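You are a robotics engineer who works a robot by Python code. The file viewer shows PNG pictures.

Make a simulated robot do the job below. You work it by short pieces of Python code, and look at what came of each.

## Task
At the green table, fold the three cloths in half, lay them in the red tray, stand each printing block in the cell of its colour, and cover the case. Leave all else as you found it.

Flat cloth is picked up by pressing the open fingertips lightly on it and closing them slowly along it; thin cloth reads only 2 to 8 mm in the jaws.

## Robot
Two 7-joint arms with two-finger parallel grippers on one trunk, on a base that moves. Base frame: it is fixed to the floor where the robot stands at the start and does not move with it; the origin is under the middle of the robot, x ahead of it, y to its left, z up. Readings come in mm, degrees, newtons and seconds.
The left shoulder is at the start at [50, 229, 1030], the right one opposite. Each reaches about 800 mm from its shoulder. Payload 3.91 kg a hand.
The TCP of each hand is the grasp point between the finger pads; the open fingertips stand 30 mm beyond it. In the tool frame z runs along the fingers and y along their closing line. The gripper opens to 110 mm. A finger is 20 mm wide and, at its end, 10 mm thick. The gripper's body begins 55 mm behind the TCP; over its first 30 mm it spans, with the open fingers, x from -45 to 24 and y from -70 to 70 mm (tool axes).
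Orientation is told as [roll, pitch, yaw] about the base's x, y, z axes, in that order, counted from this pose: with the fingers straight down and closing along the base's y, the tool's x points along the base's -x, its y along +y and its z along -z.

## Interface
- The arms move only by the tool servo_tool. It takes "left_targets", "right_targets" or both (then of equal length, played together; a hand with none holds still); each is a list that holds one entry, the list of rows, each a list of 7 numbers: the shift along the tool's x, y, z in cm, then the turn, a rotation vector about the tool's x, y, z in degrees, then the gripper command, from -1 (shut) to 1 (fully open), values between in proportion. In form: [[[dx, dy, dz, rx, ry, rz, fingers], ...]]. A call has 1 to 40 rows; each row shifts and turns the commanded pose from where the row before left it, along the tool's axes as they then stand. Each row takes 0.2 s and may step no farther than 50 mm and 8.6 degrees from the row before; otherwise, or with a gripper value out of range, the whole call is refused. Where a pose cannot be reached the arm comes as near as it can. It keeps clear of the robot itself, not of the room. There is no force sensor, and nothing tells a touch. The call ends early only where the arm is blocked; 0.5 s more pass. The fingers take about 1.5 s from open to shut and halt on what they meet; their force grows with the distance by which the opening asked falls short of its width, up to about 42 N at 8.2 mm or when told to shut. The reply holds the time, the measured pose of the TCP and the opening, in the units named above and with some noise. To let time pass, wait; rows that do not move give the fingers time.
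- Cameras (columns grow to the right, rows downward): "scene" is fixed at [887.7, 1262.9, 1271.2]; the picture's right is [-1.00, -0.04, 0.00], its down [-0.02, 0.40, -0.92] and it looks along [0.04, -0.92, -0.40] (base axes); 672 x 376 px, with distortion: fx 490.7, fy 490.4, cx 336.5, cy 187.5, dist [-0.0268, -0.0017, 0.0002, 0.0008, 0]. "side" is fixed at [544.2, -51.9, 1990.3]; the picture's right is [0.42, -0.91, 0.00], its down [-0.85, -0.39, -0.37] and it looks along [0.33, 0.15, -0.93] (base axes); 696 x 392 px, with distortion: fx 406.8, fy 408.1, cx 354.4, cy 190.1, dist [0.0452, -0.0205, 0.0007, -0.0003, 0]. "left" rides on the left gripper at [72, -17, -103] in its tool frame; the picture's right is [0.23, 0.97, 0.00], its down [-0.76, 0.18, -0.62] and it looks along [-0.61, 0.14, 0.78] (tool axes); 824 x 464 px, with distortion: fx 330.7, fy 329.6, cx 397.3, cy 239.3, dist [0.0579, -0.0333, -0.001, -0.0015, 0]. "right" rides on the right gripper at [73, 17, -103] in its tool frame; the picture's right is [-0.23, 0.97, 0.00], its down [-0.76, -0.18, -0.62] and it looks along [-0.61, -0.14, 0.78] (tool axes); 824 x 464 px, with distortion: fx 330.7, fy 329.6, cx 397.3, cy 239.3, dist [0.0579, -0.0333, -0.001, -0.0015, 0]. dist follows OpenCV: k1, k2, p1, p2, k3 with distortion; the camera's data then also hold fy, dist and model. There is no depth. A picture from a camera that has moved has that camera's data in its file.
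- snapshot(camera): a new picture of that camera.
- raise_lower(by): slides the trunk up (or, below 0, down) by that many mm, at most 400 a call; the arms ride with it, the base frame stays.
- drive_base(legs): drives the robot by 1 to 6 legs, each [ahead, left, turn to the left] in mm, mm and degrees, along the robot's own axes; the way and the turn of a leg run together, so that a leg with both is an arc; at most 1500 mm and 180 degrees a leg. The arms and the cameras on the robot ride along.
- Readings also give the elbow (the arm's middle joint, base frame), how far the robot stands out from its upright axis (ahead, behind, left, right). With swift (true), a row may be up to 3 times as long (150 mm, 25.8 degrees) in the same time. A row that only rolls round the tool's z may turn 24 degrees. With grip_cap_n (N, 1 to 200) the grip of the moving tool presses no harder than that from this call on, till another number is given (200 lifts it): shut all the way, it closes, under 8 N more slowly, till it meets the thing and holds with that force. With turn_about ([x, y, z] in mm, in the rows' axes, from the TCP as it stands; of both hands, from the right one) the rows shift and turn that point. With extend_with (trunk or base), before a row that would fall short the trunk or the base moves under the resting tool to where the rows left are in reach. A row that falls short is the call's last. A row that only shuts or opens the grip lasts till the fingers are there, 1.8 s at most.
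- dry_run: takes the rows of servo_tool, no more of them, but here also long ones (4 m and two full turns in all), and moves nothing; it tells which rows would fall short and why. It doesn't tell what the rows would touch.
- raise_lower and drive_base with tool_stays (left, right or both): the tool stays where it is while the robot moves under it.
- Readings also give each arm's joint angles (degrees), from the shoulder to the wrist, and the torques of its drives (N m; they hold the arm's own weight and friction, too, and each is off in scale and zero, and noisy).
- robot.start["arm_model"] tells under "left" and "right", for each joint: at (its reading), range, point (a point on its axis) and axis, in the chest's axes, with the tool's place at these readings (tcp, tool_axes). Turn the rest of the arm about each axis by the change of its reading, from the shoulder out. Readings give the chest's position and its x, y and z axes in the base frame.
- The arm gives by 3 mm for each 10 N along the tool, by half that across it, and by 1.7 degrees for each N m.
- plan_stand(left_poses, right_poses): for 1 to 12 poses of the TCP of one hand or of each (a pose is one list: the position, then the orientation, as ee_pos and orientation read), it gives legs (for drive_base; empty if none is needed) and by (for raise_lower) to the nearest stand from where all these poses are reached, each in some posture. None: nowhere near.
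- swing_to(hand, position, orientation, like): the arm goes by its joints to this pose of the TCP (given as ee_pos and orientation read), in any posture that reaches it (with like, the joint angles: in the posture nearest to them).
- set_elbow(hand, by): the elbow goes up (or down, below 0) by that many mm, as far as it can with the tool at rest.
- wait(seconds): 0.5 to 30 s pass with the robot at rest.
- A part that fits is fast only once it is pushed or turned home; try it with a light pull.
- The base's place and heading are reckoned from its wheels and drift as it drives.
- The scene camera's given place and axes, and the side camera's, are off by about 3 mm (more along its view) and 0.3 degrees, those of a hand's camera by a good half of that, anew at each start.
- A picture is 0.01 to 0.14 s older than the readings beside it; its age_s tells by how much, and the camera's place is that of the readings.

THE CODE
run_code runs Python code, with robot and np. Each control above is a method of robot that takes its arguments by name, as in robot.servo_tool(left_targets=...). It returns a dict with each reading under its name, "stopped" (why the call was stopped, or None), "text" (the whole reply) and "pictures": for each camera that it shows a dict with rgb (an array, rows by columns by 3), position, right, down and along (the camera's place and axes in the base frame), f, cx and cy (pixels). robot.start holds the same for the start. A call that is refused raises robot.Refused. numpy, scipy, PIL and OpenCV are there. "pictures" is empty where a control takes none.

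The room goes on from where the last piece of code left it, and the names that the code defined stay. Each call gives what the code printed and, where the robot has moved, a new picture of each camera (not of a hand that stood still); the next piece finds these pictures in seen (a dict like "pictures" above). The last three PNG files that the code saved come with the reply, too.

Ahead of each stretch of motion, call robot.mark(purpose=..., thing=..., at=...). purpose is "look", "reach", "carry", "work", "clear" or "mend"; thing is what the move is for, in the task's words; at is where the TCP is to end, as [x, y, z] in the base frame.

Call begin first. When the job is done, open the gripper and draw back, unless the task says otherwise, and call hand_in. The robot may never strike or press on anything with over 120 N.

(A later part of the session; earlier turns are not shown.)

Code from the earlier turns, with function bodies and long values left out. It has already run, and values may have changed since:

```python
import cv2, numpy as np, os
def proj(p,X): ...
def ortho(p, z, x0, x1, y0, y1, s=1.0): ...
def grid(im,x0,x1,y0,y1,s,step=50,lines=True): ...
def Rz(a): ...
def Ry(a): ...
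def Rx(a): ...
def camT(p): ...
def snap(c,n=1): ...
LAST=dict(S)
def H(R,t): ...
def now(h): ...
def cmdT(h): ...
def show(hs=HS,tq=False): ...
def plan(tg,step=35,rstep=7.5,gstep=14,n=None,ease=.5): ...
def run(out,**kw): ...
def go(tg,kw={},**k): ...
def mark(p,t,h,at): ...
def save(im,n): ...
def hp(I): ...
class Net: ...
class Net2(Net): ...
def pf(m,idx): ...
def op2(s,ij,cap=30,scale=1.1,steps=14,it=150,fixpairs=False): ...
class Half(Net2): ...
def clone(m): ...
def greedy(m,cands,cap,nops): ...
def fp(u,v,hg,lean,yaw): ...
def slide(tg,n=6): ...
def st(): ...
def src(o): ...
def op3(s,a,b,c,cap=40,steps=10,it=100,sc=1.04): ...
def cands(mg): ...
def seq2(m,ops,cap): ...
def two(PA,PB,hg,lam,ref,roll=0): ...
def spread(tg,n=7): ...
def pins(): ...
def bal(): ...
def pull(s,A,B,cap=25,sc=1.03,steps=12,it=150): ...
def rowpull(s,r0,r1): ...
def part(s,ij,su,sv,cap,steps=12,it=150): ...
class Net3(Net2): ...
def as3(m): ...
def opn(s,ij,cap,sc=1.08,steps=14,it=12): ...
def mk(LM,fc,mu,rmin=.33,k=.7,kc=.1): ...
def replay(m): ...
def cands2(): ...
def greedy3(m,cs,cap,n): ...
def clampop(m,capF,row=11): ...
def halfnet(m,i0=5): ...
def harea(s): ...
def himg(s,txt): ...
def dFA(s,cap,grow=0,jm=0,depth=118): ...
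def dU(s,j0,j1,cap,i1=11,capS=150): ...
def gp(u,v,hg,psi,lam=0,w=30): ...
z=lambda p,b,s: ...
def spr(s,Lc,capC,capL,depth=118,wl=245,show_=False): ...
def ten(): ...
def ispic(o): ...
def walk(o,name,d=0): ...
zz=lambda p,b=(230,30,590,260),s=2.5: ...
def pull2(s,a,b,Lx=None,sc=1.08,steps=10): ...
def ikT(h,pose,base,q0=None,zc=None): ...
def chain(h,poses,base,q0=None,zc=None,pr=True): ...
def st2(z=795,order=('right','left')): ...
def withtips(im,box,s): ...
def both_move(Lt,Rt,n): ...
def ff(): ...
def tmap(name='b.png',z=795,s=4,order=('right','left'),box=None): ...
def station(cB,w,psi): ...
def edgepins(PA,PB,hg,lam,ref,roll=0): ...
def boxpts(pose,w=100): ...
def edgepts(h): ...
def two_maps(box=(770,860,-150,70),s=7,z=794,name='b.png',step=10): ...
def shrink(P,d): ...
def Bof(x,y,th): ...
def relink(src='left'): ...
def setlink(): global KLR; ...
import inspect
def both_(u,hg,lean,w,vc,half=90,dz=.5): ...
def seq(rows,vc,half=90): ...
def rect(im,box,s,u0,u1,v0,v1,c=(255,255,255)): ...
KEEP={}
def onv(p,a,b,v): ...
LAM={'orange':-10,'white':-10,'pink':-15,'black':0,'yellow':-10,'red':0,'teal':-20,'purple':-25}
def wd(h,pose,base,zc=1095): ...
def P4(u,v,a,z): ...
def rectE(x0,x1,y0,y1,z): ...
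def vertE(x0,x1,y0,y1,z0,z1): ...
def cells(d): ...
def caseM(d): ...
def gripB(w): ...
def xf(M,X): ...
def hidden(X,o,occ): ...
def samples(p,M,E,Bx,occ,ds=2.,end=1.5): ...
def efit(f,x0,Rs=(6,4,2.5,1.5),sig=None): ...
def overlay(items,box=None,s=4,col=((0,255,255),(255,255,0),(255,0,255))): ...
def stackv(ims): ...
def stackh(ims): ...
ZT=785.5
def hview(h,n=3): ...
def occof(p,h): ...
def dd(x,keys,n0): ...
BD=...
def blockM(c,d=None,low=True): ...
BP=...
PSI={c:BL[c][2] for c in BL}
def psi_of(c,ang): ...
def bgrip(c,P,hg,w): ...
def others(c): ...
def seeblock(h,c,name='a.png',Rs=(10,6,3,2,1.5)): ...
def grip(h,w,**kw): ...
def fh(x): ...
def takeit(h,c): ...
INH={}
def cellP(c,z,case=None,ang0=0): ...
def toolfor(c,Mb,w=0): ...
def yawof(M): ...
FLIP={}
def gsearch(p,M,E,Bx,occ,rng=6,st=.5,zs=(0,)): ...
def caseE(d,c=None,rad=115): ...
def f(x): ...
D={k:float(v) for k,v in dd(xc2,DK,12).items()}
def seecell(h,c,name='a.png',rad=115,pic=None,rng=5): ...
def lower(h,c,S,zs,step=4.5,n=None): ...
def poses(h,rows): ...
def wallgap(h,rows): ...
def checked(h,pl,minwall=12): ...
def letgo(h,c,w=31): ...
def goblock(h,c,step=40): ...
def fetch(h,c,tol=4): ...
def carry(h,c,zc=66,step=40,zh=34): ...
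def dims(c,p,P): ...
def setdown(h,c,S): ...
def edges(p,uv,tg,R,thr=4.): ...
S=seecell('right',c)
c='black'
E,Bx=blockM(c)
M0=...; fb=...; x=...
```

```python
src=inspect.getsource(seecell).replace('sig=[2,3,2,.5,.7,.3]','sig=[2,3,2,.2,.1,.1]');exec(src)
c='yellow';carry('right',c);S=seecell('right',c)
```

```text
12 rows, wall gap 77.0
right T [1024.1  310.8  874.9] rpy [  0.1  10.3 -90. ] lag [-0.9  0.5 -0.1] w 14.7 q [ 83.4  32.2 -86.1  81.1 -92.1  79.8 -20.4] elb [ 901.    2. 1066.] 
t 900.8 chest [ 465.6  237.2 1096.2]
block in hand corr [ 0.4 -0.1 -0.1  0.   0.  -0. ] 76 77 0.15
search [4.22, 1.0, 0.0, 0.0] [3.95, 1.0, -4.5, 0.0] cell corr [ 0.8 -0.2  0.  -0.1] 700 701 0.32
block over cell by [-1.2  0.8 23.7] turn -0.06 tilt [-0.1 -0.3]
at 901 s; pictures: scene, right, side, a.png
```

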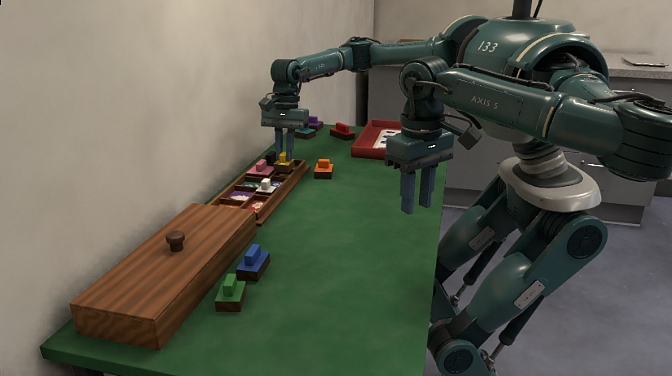

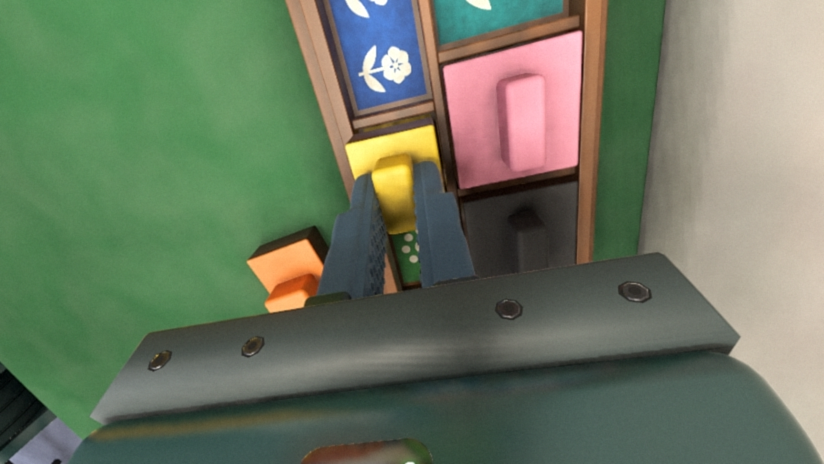

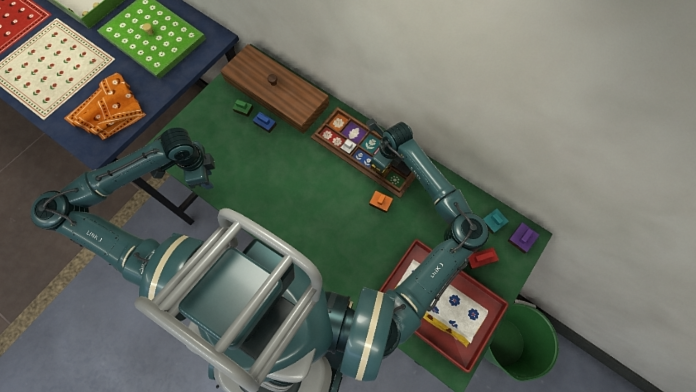

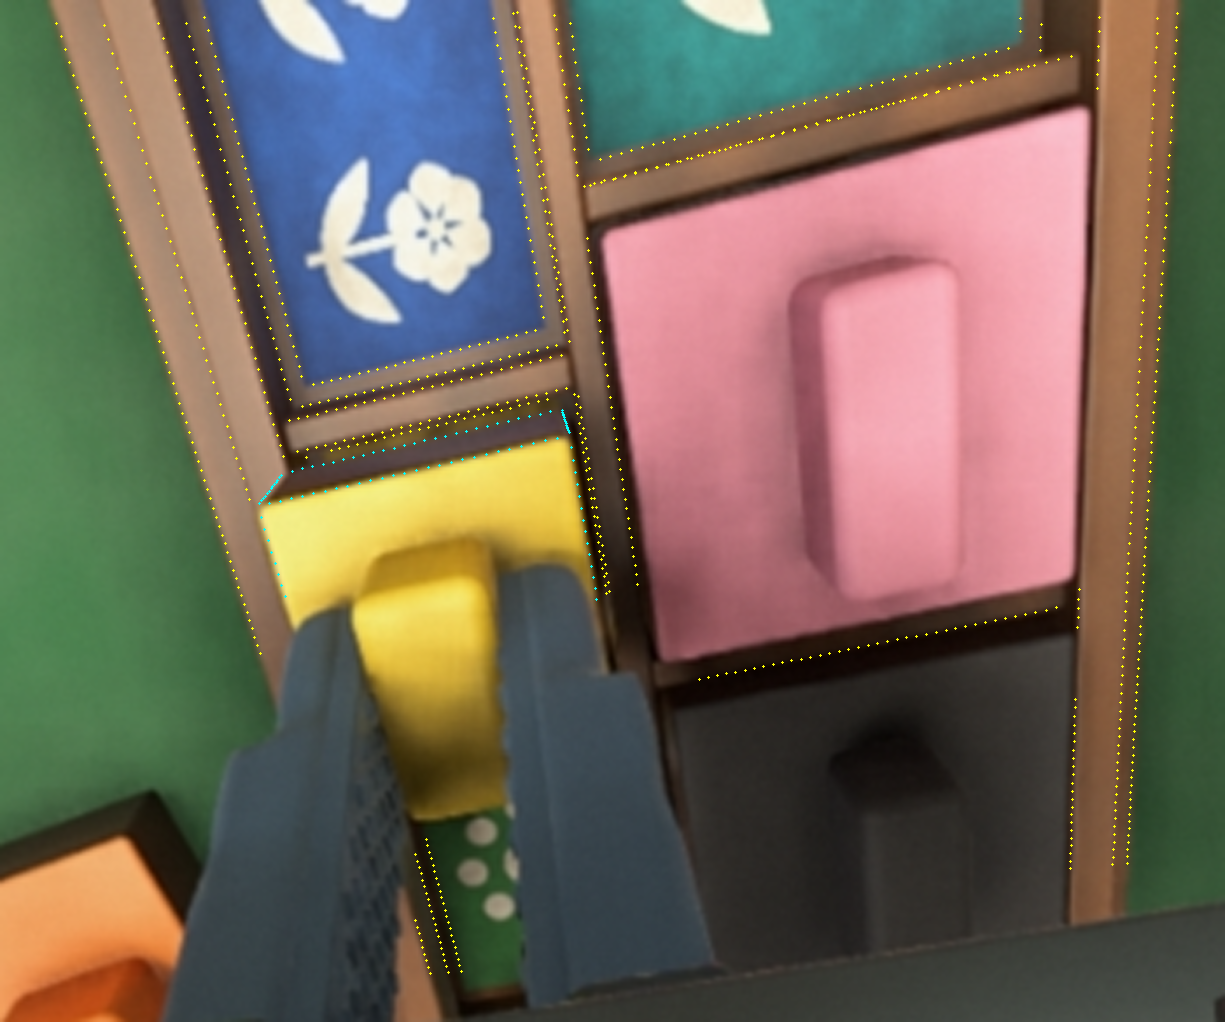

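```python
def setdown(h,c,S):
    lag=(now(h)-cmdT(h))[:3,3]*[1,1,0];INH[c]=S['inh']
    go({h:[toolfor(c,H(np.eye(3),np.array([0,0,z])-.6*lag)@S['tgt']) for z in(20,0)]},step=5.5,ease=.4);show([h])
    rel=np.linalg.inv(S['tgt'])@now(h)@INH[c];print('by joints: block over cell',rel[:3,3].round(2),round(yawof(rel),2))
    if abs(rel[2,3])>2.5: raise RuntimeError('did not go in')
setdown('right','yellow',S);letgo('right','yellow');ok=fetch('right','red');dims('red',KEEP['b_red'],BP['red'])
```

```text
right T [1025.2  310.6  851.4] rpy [  0.1  10.3 -90.1] lag [-0.7  0.7  0.2] w 14.7 q [ 81.3  31.9 -86.9  80.1 -93.5  77.5 -21. ] elb [ 901.    3. 1055.] 
t 902.0 chest [ 465.6  237.3 1096.2]
by joints: block over cell [-0.1  0.6  0.2] -0.16
13 rows, wall gap 57.8
right T [977.9 -98.3 871.6] rpy [  0.1  25.2 -36.2] lag [-1.3  0.4 -0.8] w 31.7 q [  70.    83.5  -77.1   81.4  -70.5   97.3 -124.9] elb [ 755. -224. 1082.] 
t 906.0 chest [ 465.7  237.3 1096.2]
red seen [972.6 -92.7  53.7   0.1] was [972.  -93.4  53.7] {'n': 93, 'of': 93, 'med': 0.08, 'sd': [0.06, 0.06, 0.11, 0.24]}
right T [978.6 -97.5 841.3] rpy [ -0.   25.2 -36.2] lag [-1.2  0.5 -0.1] w 31.7 q [  66.8   82.2  -78.6   80.   -70.6   92.9 -126.7] elb [ 759. -221. 1076.] 
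t 906.9 chest [ 465.5  237.3 1096.3]
right T [978.6 -97.3 841.4] rpy [ -0.   25.2 -36.2] lag [-1.3  0.7  0. ] w 15.0 q [  66.8   82.2  -78.6   80.   -70.6   93.  -126.6] elb [ 759. -221. 1076.] 
t 907.6 chest [ 465.6  237.3 1096.2]
in hand before centring [-17.    0.2  53.8]
red size [40.  84.5] sd [0.14, 0.13] label 82.4
at 908 s; pictures: scene, right, side, a.png
```

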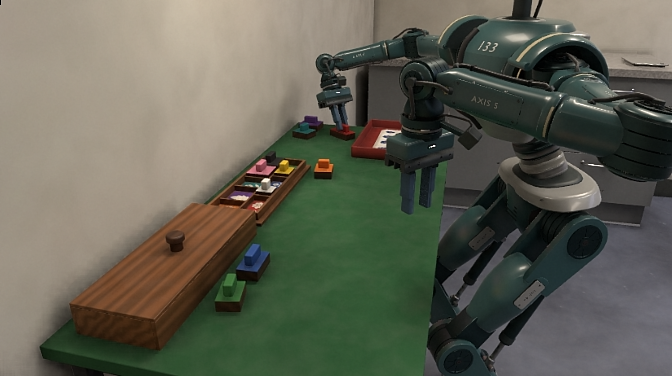

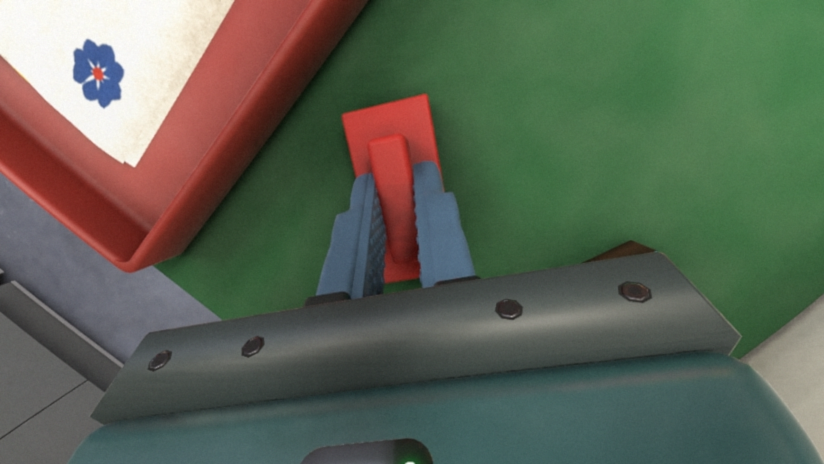

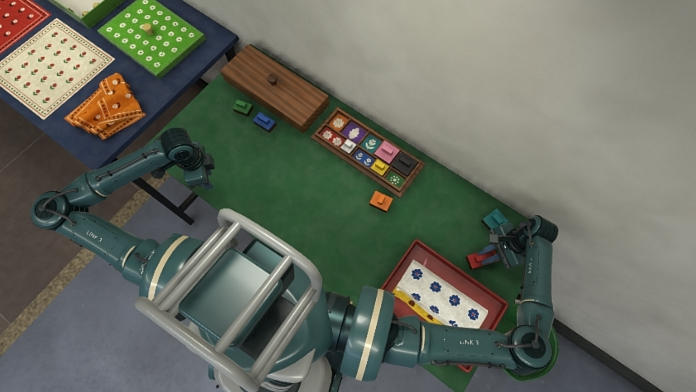

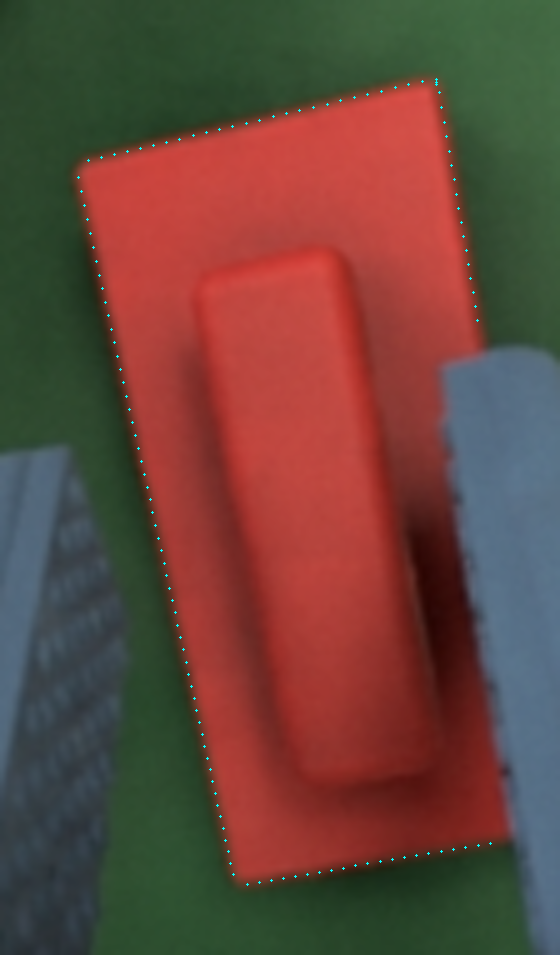

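```python
c='red';carry('right',c,zc=70);S=seecell('right',c)
```

```text
19 rows, wall gap 58.2
right T [1025.3  500.9  875.8] rpy [  0.1  25.2 -89.9] lag [0.1 0.4 0.4] w 15.0 q [ 83.2   3.3 -85.9  47.6 -86.4  65.4 -27.3] elb [ 882.  156. 1060.] 
t 911.8 chest [ 465.7  237.3 1095.6]
block in hand corr [-0.   0.   0.1  1.   0.   0. ] 54 54 0.09
search [4.14, -0.5, -0.5, 0.0] [3.26, -0.5, -4.5, 0.0] cell corr [ 0.2 -0.2  0.1 -2.1] 652 700 0.18
block over cell by [-0.1  0.6 27.2] turn 0.12 tilt [-0.1 -0. ]
at 912 s; pictures: scene, right, side, a.png
```

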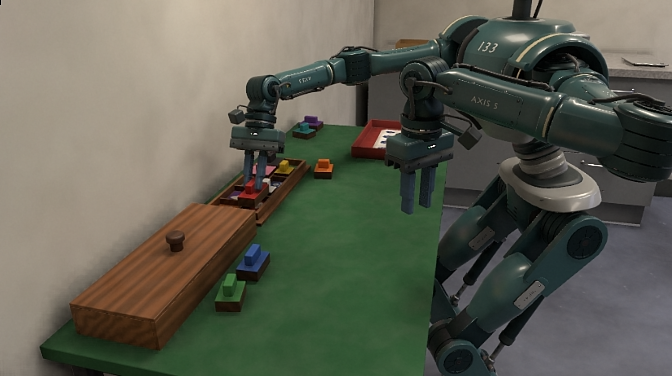

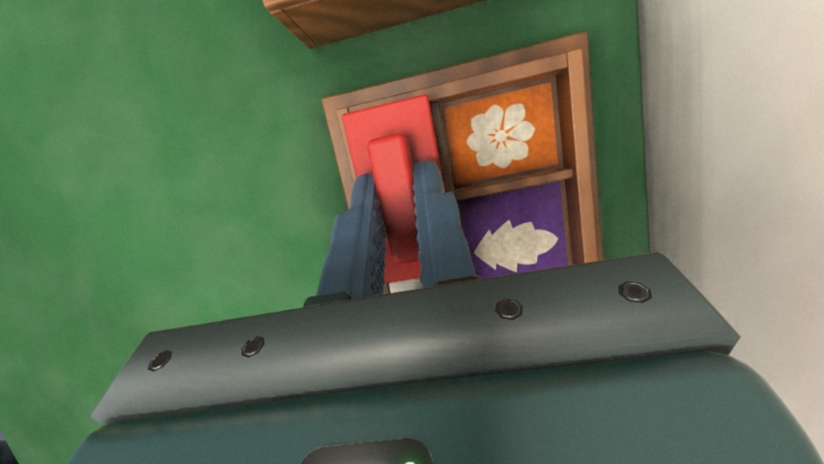

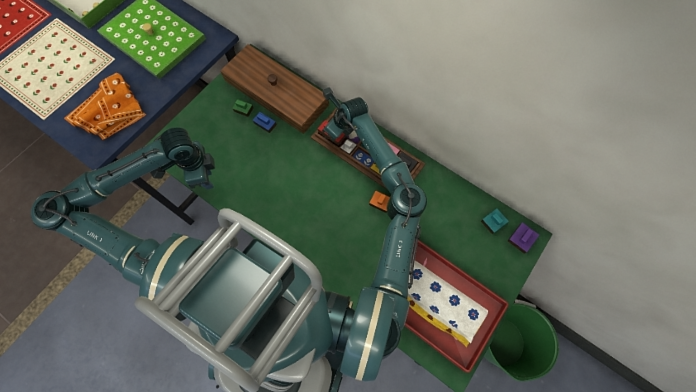

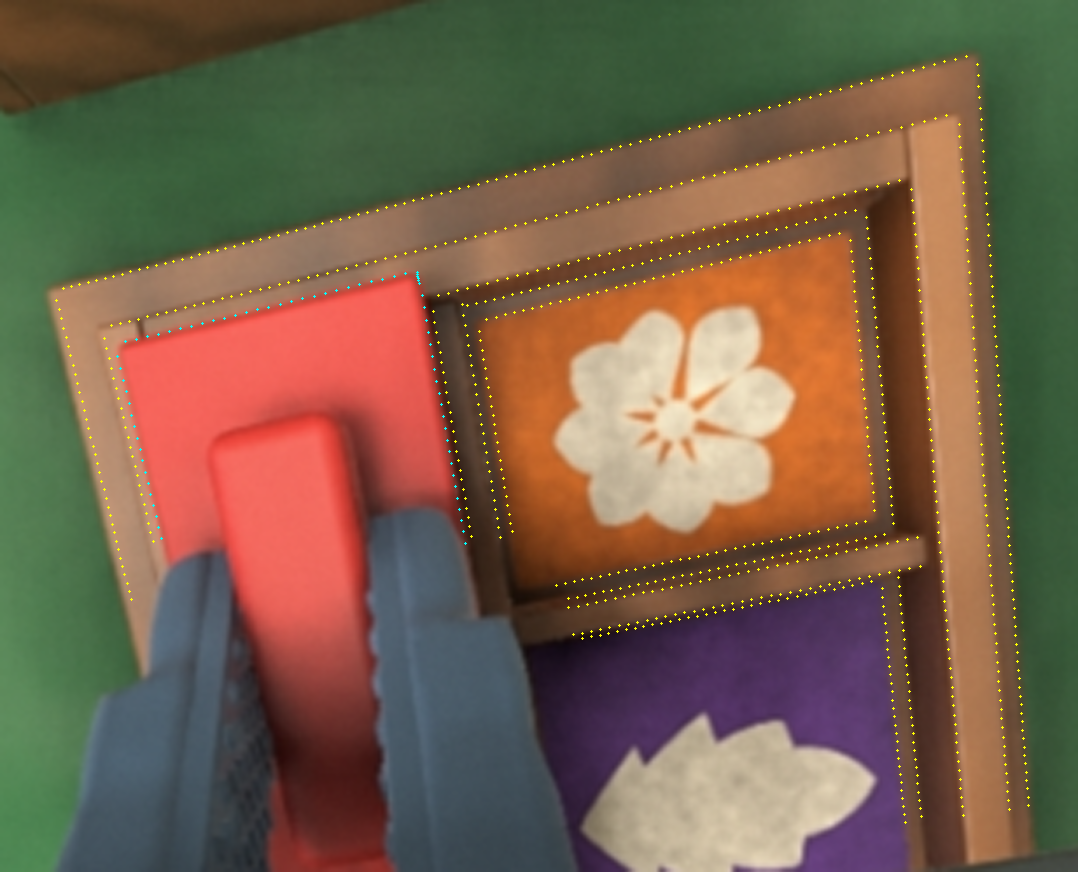

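```python
p,Mc_,E2,Bc,oc=S['fc'][0];cx=np.array(cells(D)[0]['red'][:2]);C0=cellP('red',0);Ci=np.linalg.inv(P4(*cx,0,0))
b=gsearch(p,C0@Ci,E2,Bc,oc,rng=2,st=.33,zs=(-3,-2,-1,0,1));print(np.round(b[:6],2).tolist())
fc=lambda y:[(p,C0@P4(y[0],y[1],y[2],y[3])@Ci,E2,Bc,oc)]
for y0,sz in(([b[0][1],b[0][2],0,b[0][3]],1.5),([-.5,-.5,0,0],.01)):
    y,inf=efit(fc,y0,Rs=(2,1.5,1.5),sig=[4,4,1,sz]);print(y.round(2),inf)
save(overlay(fc(y),box=(310,20,610,270),s=5),'a.png')
```

```text
[[4.25, -0.35, -0.02, -1.0], [4.23, -0.35, -0.35, -1.0], [4.21, -0.02, -0.02, -2.0], [4.21, -0.02, -0.35, -2.0], [4.19, -0.02, -0.02, -1.0], [4.17, -0.02, -0.35, -1.0]]
[ 0.2 -0.2  0.1 -2. ] {'n': 652, 'of': 696, 'med': 0.19, 'sd': [0.07, 0.05, 0.03, 0.18]}
[-0.6 -0.6  0.1 -0. ] {'n': 641, 'of': 678, 'med': 0.28, 'sd': [0.03, 0.04, 0.04, 0.01]}
at 912 s; pictures: a.png
```

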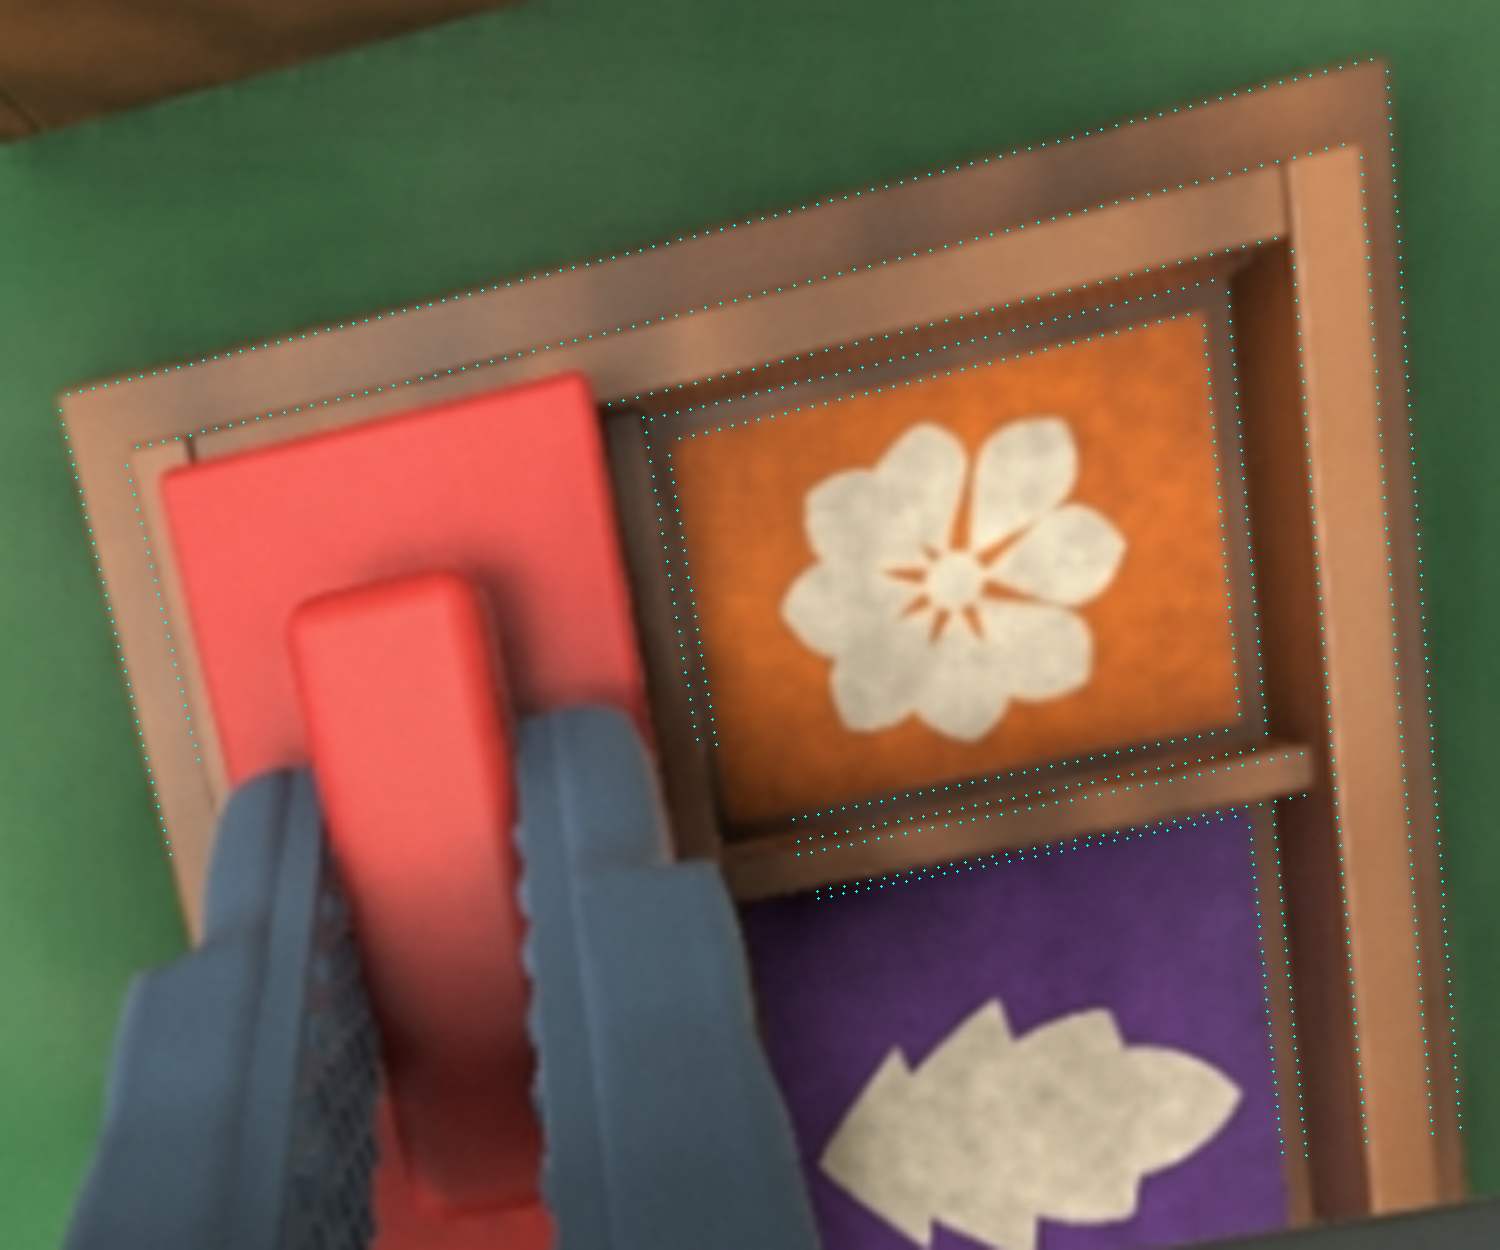

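```python
S['tgt']=C0@P4(-.35,-.3,.1,-.7)@P4(0,0,FLIP['red'],D['zp'])
setdown('right','red',S);letgo('right','red');ok=fetch('right','teal');dims('teal',KEEP['b_teal'],BP['teal'])
```

```text
right T [1024.3  500.6  850.6] rpy [  0.   25.2 -89.9] lag [-0.6  0.7  0.6] w 15.0 q [ 80.8   2.8 -86.5  46.4 -87.   63.3 -28.3] elb [ 880.  158. 1047.] 
t 913.3 chest [ 465.6  237.3 1095.6]
by joints: block over cell [-0.7  0.4  0.6] 0.15
18 rows, wall gap 23.8
right T [1090.2  -75.4  872.1] rpy [  -0.1   25.2 -107.5] lag [-1.   1.1 -0.3] w 30.8 q [ 72.7  79.4 -78.8  73.6 -69.   70.7 -62.4] elb [ 774. -212. 1079.] 
t 918.7 chest [ 465.6  237.3 1097.7]
teal seen [1095.5  -65.5  -17.1    0. ] was [1093.9  -68.   -17.4] {'n': 69, 'of': 69, 'med': 0.12, 'sd': [0.12, 0.06, 0.2, 0.29]}
right T [1092.   -73.1  841.1] rpy [  -0.1   25.2 -107.6] lag [-0.9  0.9 -0.3] w 30.8 q [ 69.1  77.8 -79.8  71.9 -67.8  66.5 -64.4] elb [ 778. -208. 1071.] 
t 919.7 chest [ 465.4  237.3 1097.8]
right T [1092.2  -73.1  841.1] rpy [  -0.1   25.2 -107. ] lag [-0.7  1.  -0.3] w 14.7 q [ 69.2  77.7 -79.8  71.7 -67.8  66.8 -64.9] elb [ 779. -207. 1071.] 
t 920.5 chest [ 465.6  237.3 1097.7]
in hand before centring [-16.3   1.1  53.8]
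teal size [60.2 52. ] sd [0.2, 0.12] label 50.1
at 921 s; pictures: scene, right, side, a.png
```

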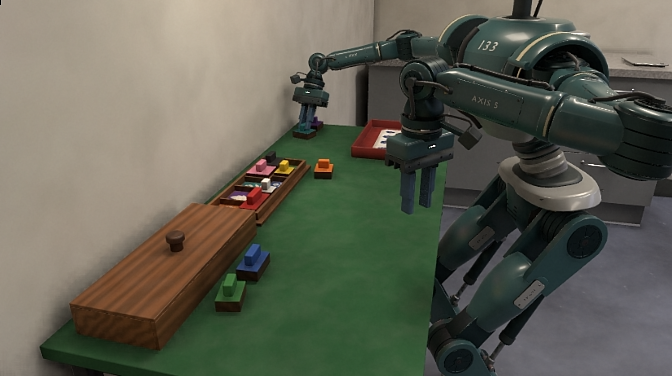

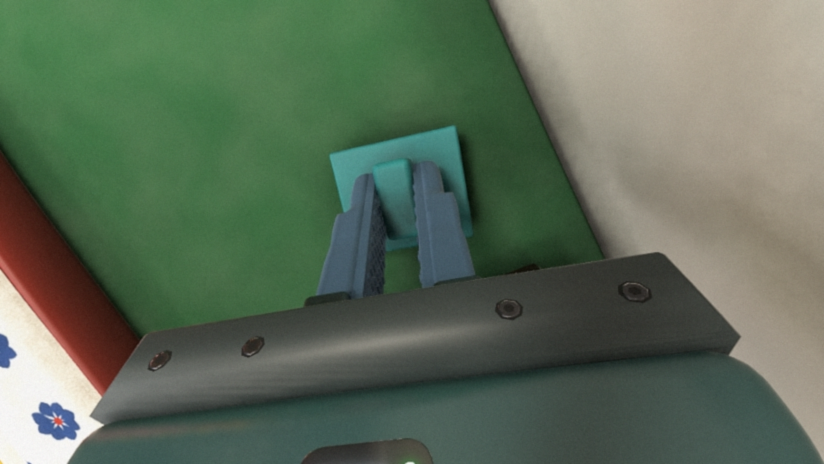

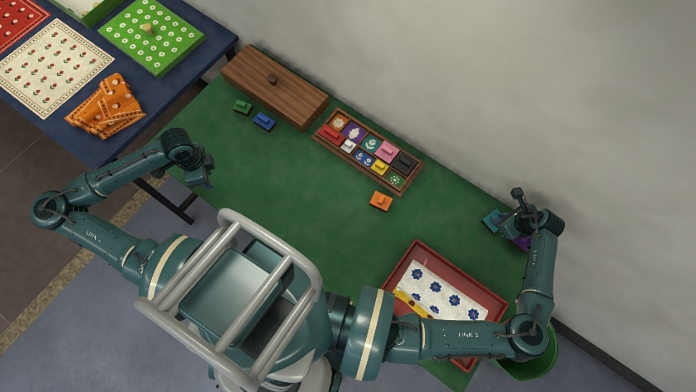

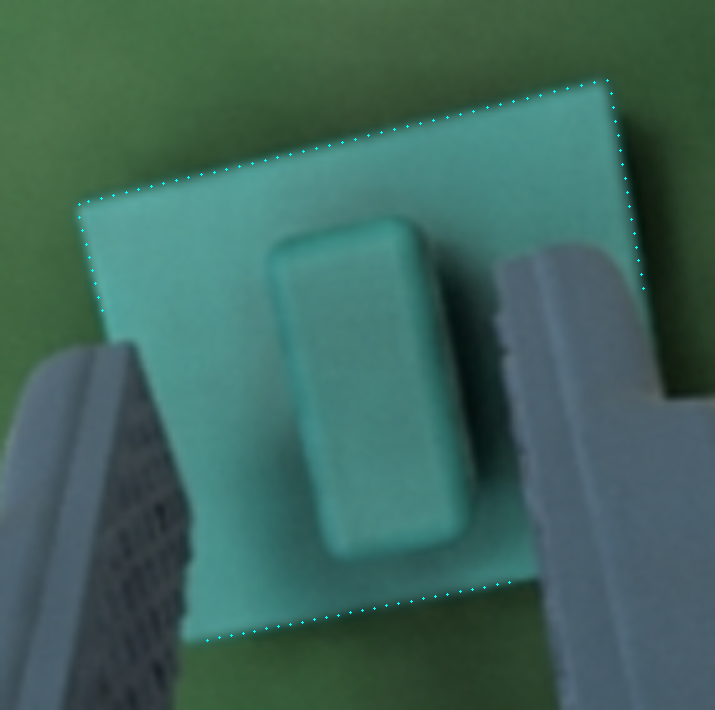

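```python
src=src.replace('sig=[4,4,1,1.5]','sig=[4,4,1,.2]');exec(src)
c='teal';carry('right',c,zc=70);S=seecell('right',c)
```

```text
15 rows, wall gap 18.6
right T [1082.1  384.7  875.9] rpy [ -0.1  25.3 -90.2] lag [-1.1  1.4  0.8] w 14.7 q [ 82.5  21.  -84.6  57.1 -82.8  67.4 -35.8] elb [ 903.   63. 1058.] 
t 924.1 chest [ 465.5  237.3 1095.7]
block in hand corr [ 0.3  0.1 -0.   0.6 -0.   0. ] 59 59 0.12
search [4.67, 0.0, 1.0, 0.0] [4.5, 0.0, -3.0, 0.0] cell corr [0.1 0.8 0.1 0.2] 773 787 0.23
block over cell by [-0.8  0.8 24.9] turn -0.2 tilt [-0.  -0.1]
at 924 s; pictures: scene, right, side, a.png
```

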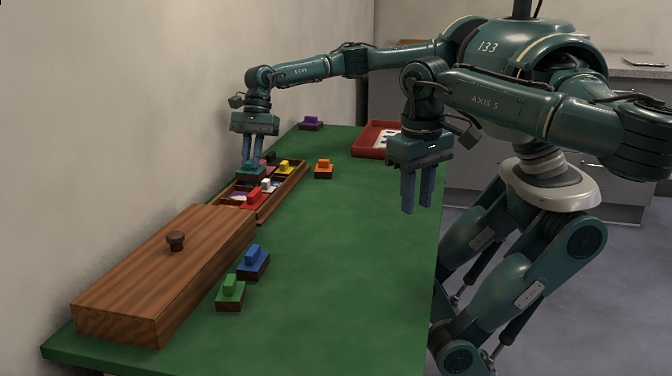

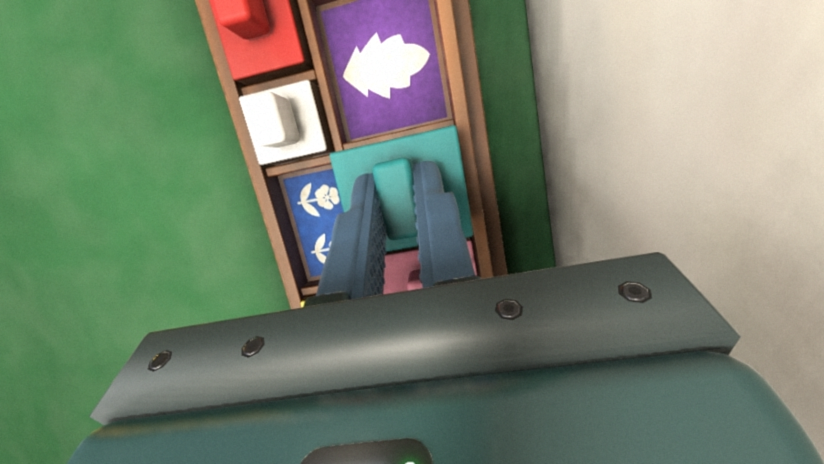

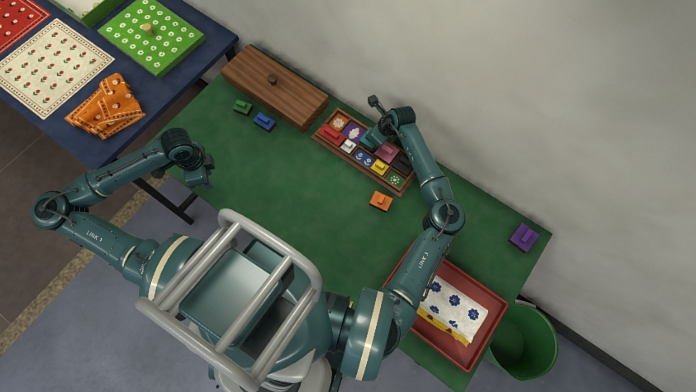

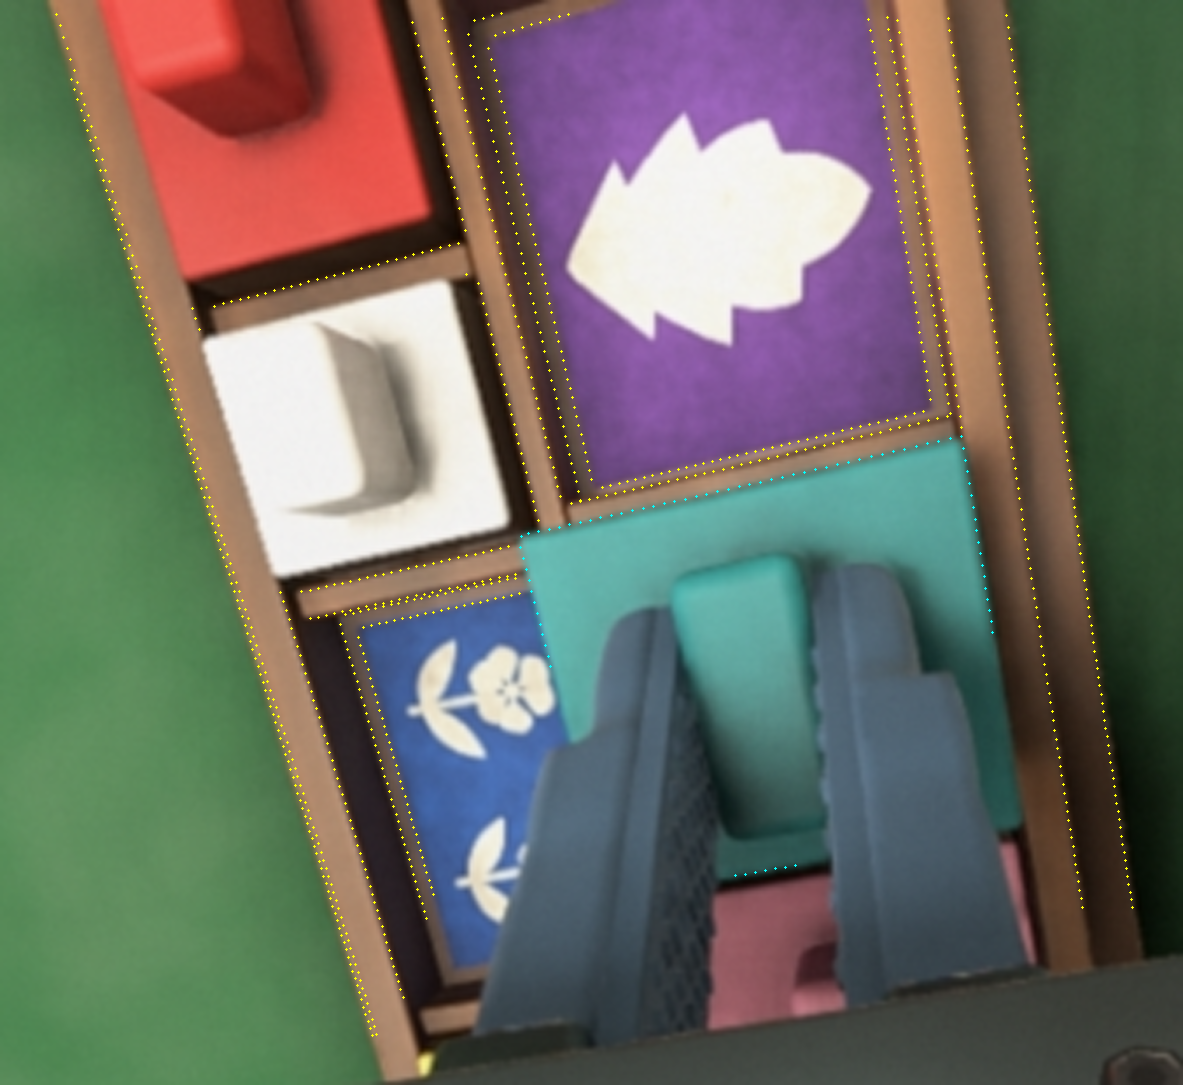

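```python
BP['purple']=(1099.8,-160,-94.3)
setdown('right','teal',S);letgo('right','teal');ok=fetch('right','purple');dims('purple',KEEP['b_purple'],BP['purple'])
```

```text
right T [1082.6  384.6  851.2] rpy [ -0.1  25.3 -90.2] lag [-1.   1.4  0.2] w 14.7 q [ 80.2  20.4 -85.1  55.8 -83.4  65.3 -37. ] elb [ 901.   65. 1047.] 
t 925.4 chest [ 465.6  237.3 1095.7]
by joints: block over cell [-0.3  0.7  0.2] -0.2
17 rows, wall gap 18.1
right T [1087.2 -158.6  870.3] rpy [ -0.3  32.8 175.8] lag [-1.5  0.5 -1.3] w 31.7 q [  75.5   93.8  -88.2   95.5 -109.1   49.    36. ] elb [ 708. -247. 1096.] 
t 929.9 chest [ 465.5  237.3 1095.7]
purple seen [1102.2 -161.1  -94.2   -0.3] was [1099.8 -160.   -94.3] {'n': 73, 'of': 73, 'med': 0.1, 'sd': [0.06, 0.1, 0.18, 0.27]}
right T [1089.1 -158.9  840.1] rpy [  0.   32.9 175.9] lag [-1.9  1.3 -0.5] w 32.0 q [  72.4   92.   -90.5   93.6 -111.3   43.9   38.5] elb [ 716. -245. 1093.] 
t 930.9 chest [ 465.4  237.3 1095.8]
right T [1089.  -159.   840.1] rpy [  0.1  32.9 175.9] lag [-2.   1.3 -0.5] w 15.4 q [  72.4   92.   -90.5   93.6 -111.4   44.    38.5] elb [ 716. -245. 1093.] 
t 931.4 chest [ 465.5  237.3 1095.7]
in hand before centring [-18.6   1.1  53.1]
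purple size [59.9 69.9] sd [0.16, 0.12] label 68.0
at 931 s; pictures: scene, right, side, a.png
```

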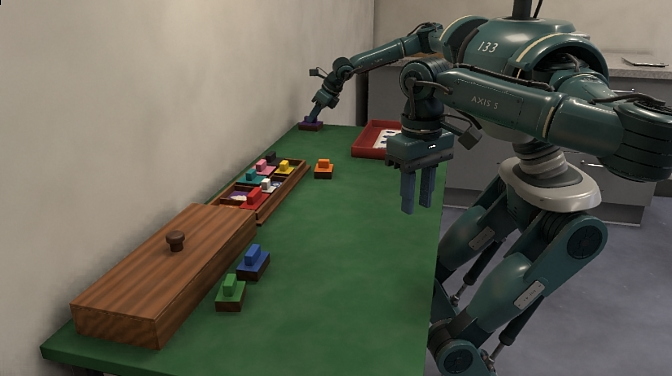

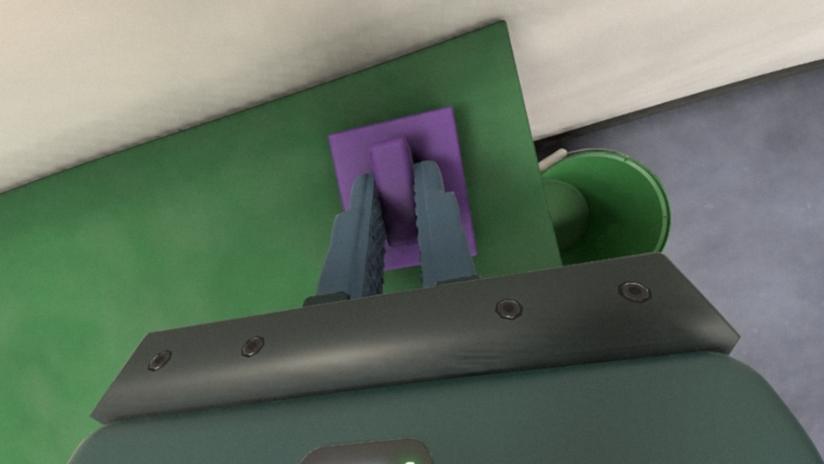

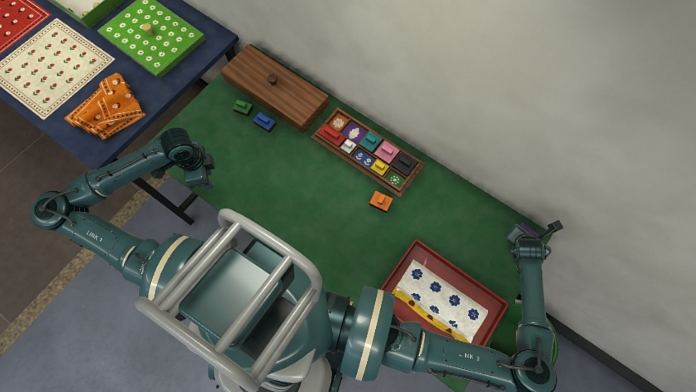

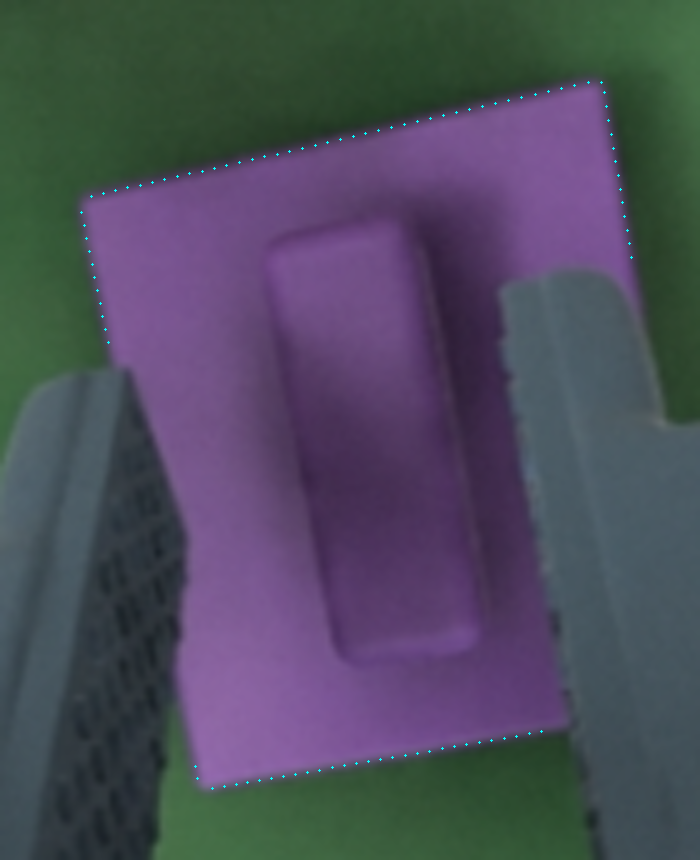

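```python
c='purple';carry('right',c,zc=70);S=seecell('right',c)
```

```text
21 rows, wall gap 19.1
right T [1082.7  448.4  874.7] rpy [  0.   33.2 -90.3] lag [-0.4  1.1  0.6] w 15.2 q [ 80.9  12.1 -83.2  46.3 -79.   60.8 -40.3] elb [ 895.  110. 1051.] 
t 936.2 chest [ 465.7  237.3 1097.1]
block in hand corr [0.1 0.1 0.2 0.1 0.  0. ] 66 66 0.11
search [4.88, -0.5, 0.0, 0.0] [3.86, -0.5, 2.0, 0.0] cell corr [-0.4  0.   0.   0.1] 667 676 0.21
block over cell by [ 0.1  1.5 24.3] turn -0.07 tilt [ 0.1 -0.3]
at 936 s; pictures: scene, right, side, a.png
```

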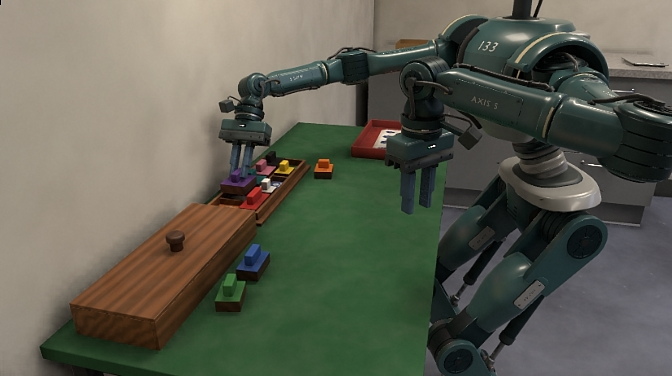

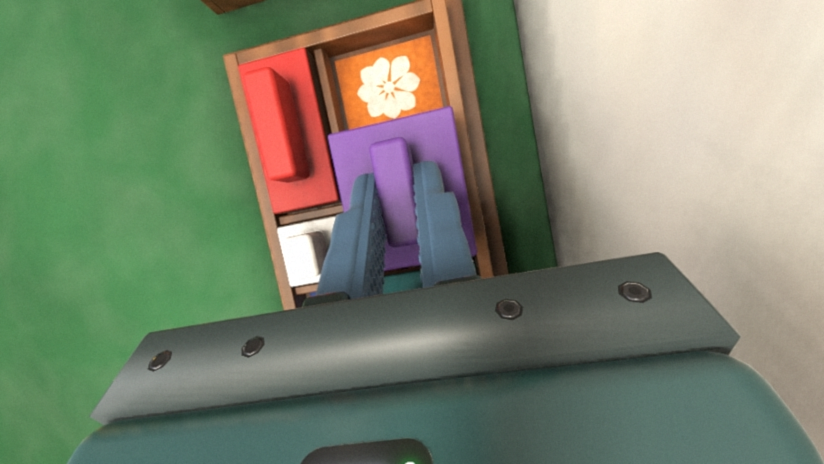

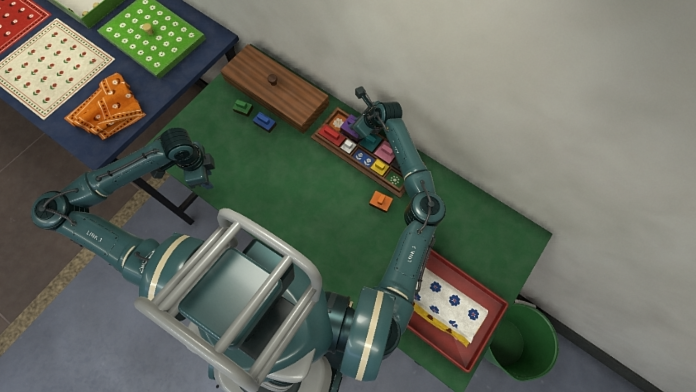

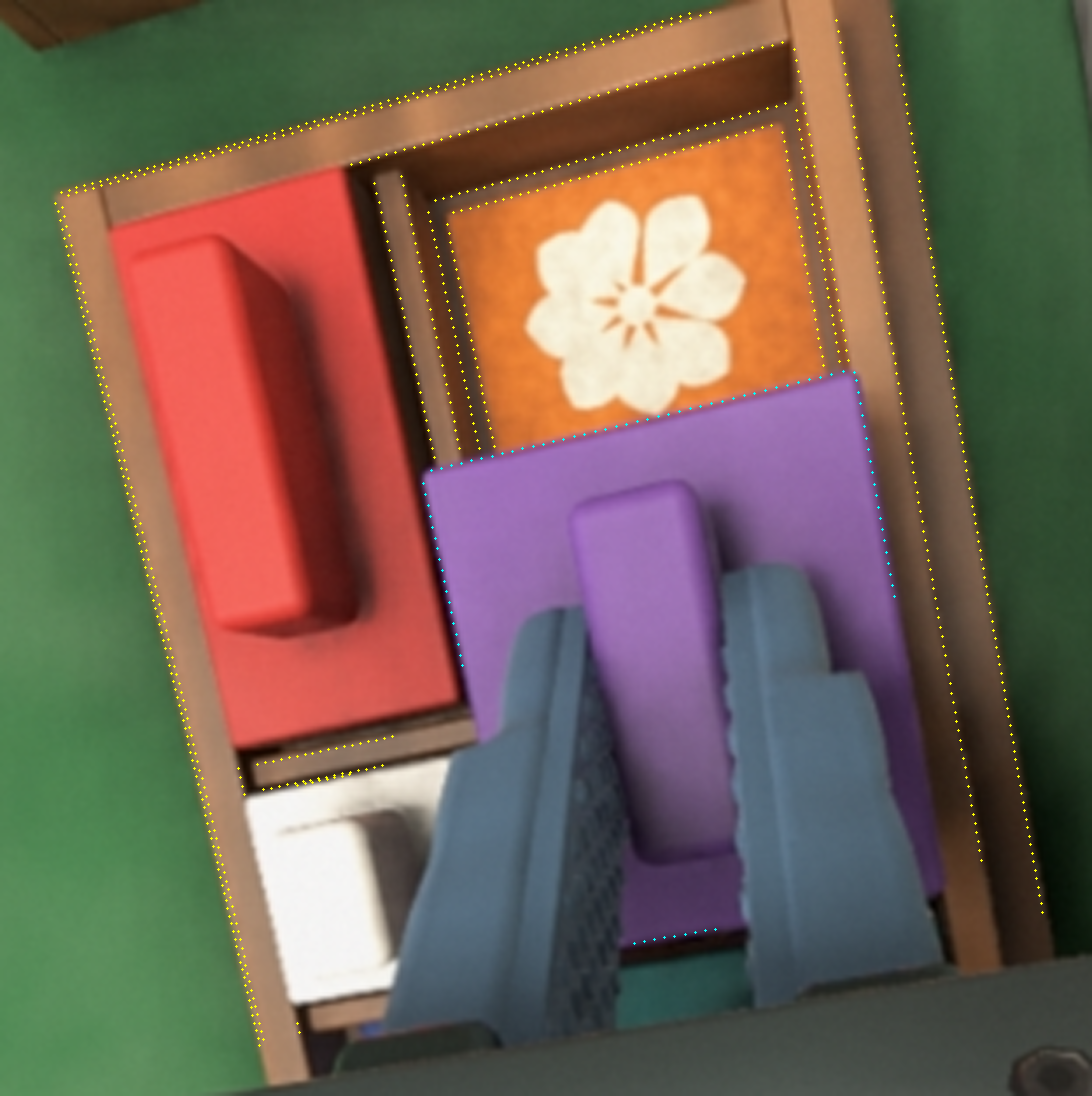

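```python
exec(inspect.getsource(setdown).replace('-.6*lag','-.85*lag'))
setdown('right','purple',S);letgo('right','purple')
T=cmdT('right');t0=T[:3,3]+30*T[:3,2]
mark('clear','purple printing block','right',[892,50,945])
pl=plan({'right':[(T[:3,3]+[0,0,24],None,32),(T[:3,3]+[-8,-22,52],None,32),gp(985,250,120,-90,-14,32),gp(892,50,130,-90,0,32)]},step=42,rstep=8)
run(checked('right',pl));show()
sd3=camT(snap('side',5));sc3=camT(snap('scene',5));box=(900,1170,180,1000);save(grid(ortho(sd3,815,*box,2.3),*box,2.3,50,False),'b.png')
baseB=(450,340,-20)
LAM.update(green=-10,blue=-15,orange=-15);PSI.update(green=-77,blue=-88,orange=-170)
q=np.array(LAST['left_joint angles'],float)
for c in('green','orange','blue'):
    for a in(bgrip(c,BP[c],25,32),gp(*cellP(c,0)[:2,3],35,-90,LAM[c])):
        q,e1,e2=ikT('left',a,baseB,q);print(c,wd('left',a,baseB),q.round(0),round(e1,1))
for a in(gp(1058,780,62,-90,0),gp(1059,389,110,-90,0)):
    q,e1,e2=ikT('left',a,baseB,q);print('cover',wd('left',a,baseB),q.round(0),round(e1,1))
```

```text
right T [1082.5  447.7  850.8] rpy [  0.   33.1 -90.4] lag [-0.4  1.4  0.3] w 15.2 q [ 78.7  11.4 -83.4  44.8 -79.3  59.  -42.1] elb [ 892.  112. 1039.] 
t 937.6 chest [ 465.7  237.3 1097.1]
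by joints: block over cell [-0.1  0.6  0.4] -0.17
13 rows, wall gap 19.8
left T [661.  663.3 944.5] rpy [  0.   -0.2 -39.4] lag [0. 0. 0.] w 31.1 q [ 79.4  82.  -70.3 128.5  94.6 -97.9 -13.3] elb [ 385.  777. 1090.] 
right T [890.7  51.  944.9] rpy [  0.    0.2 -90.2] lag [-1.3  1.  -0.1] w 31.3 q [ 97.6  82.3 -89.5 129.1 -84.   95.4 -21.4] elb [ 762. -220. 1104.] 
t 941.4 chest [ 465.7  237.2 1095.3]
green 453 [ 69.  98. -83.  92.  83. -81. -61.] 0.0
green 555 [ 83.  13. -87.  57.  79. -97. -26.] 0.0
orange 438 [ 86.  23. -96.  96.  71. -86. -75.] 0.0
orange 516 [ 85.  48. -93.  73.  78. -94. -45.] 0.0
blue 398 [ 83.  91. -95. 107.  75. -88. -51.] 0.0
blue 502 [ 85.  32. -92.  77.  81. -98. -25.] 0.0
cover 541 [ 85.  78. -88.  63.  90. -87. -84.] 0.0
cover 507 [ 91.  40. -88.  76.  90. -94. -34.] 0.0
at 941 s; pictures: scene, right, side, b.png
```

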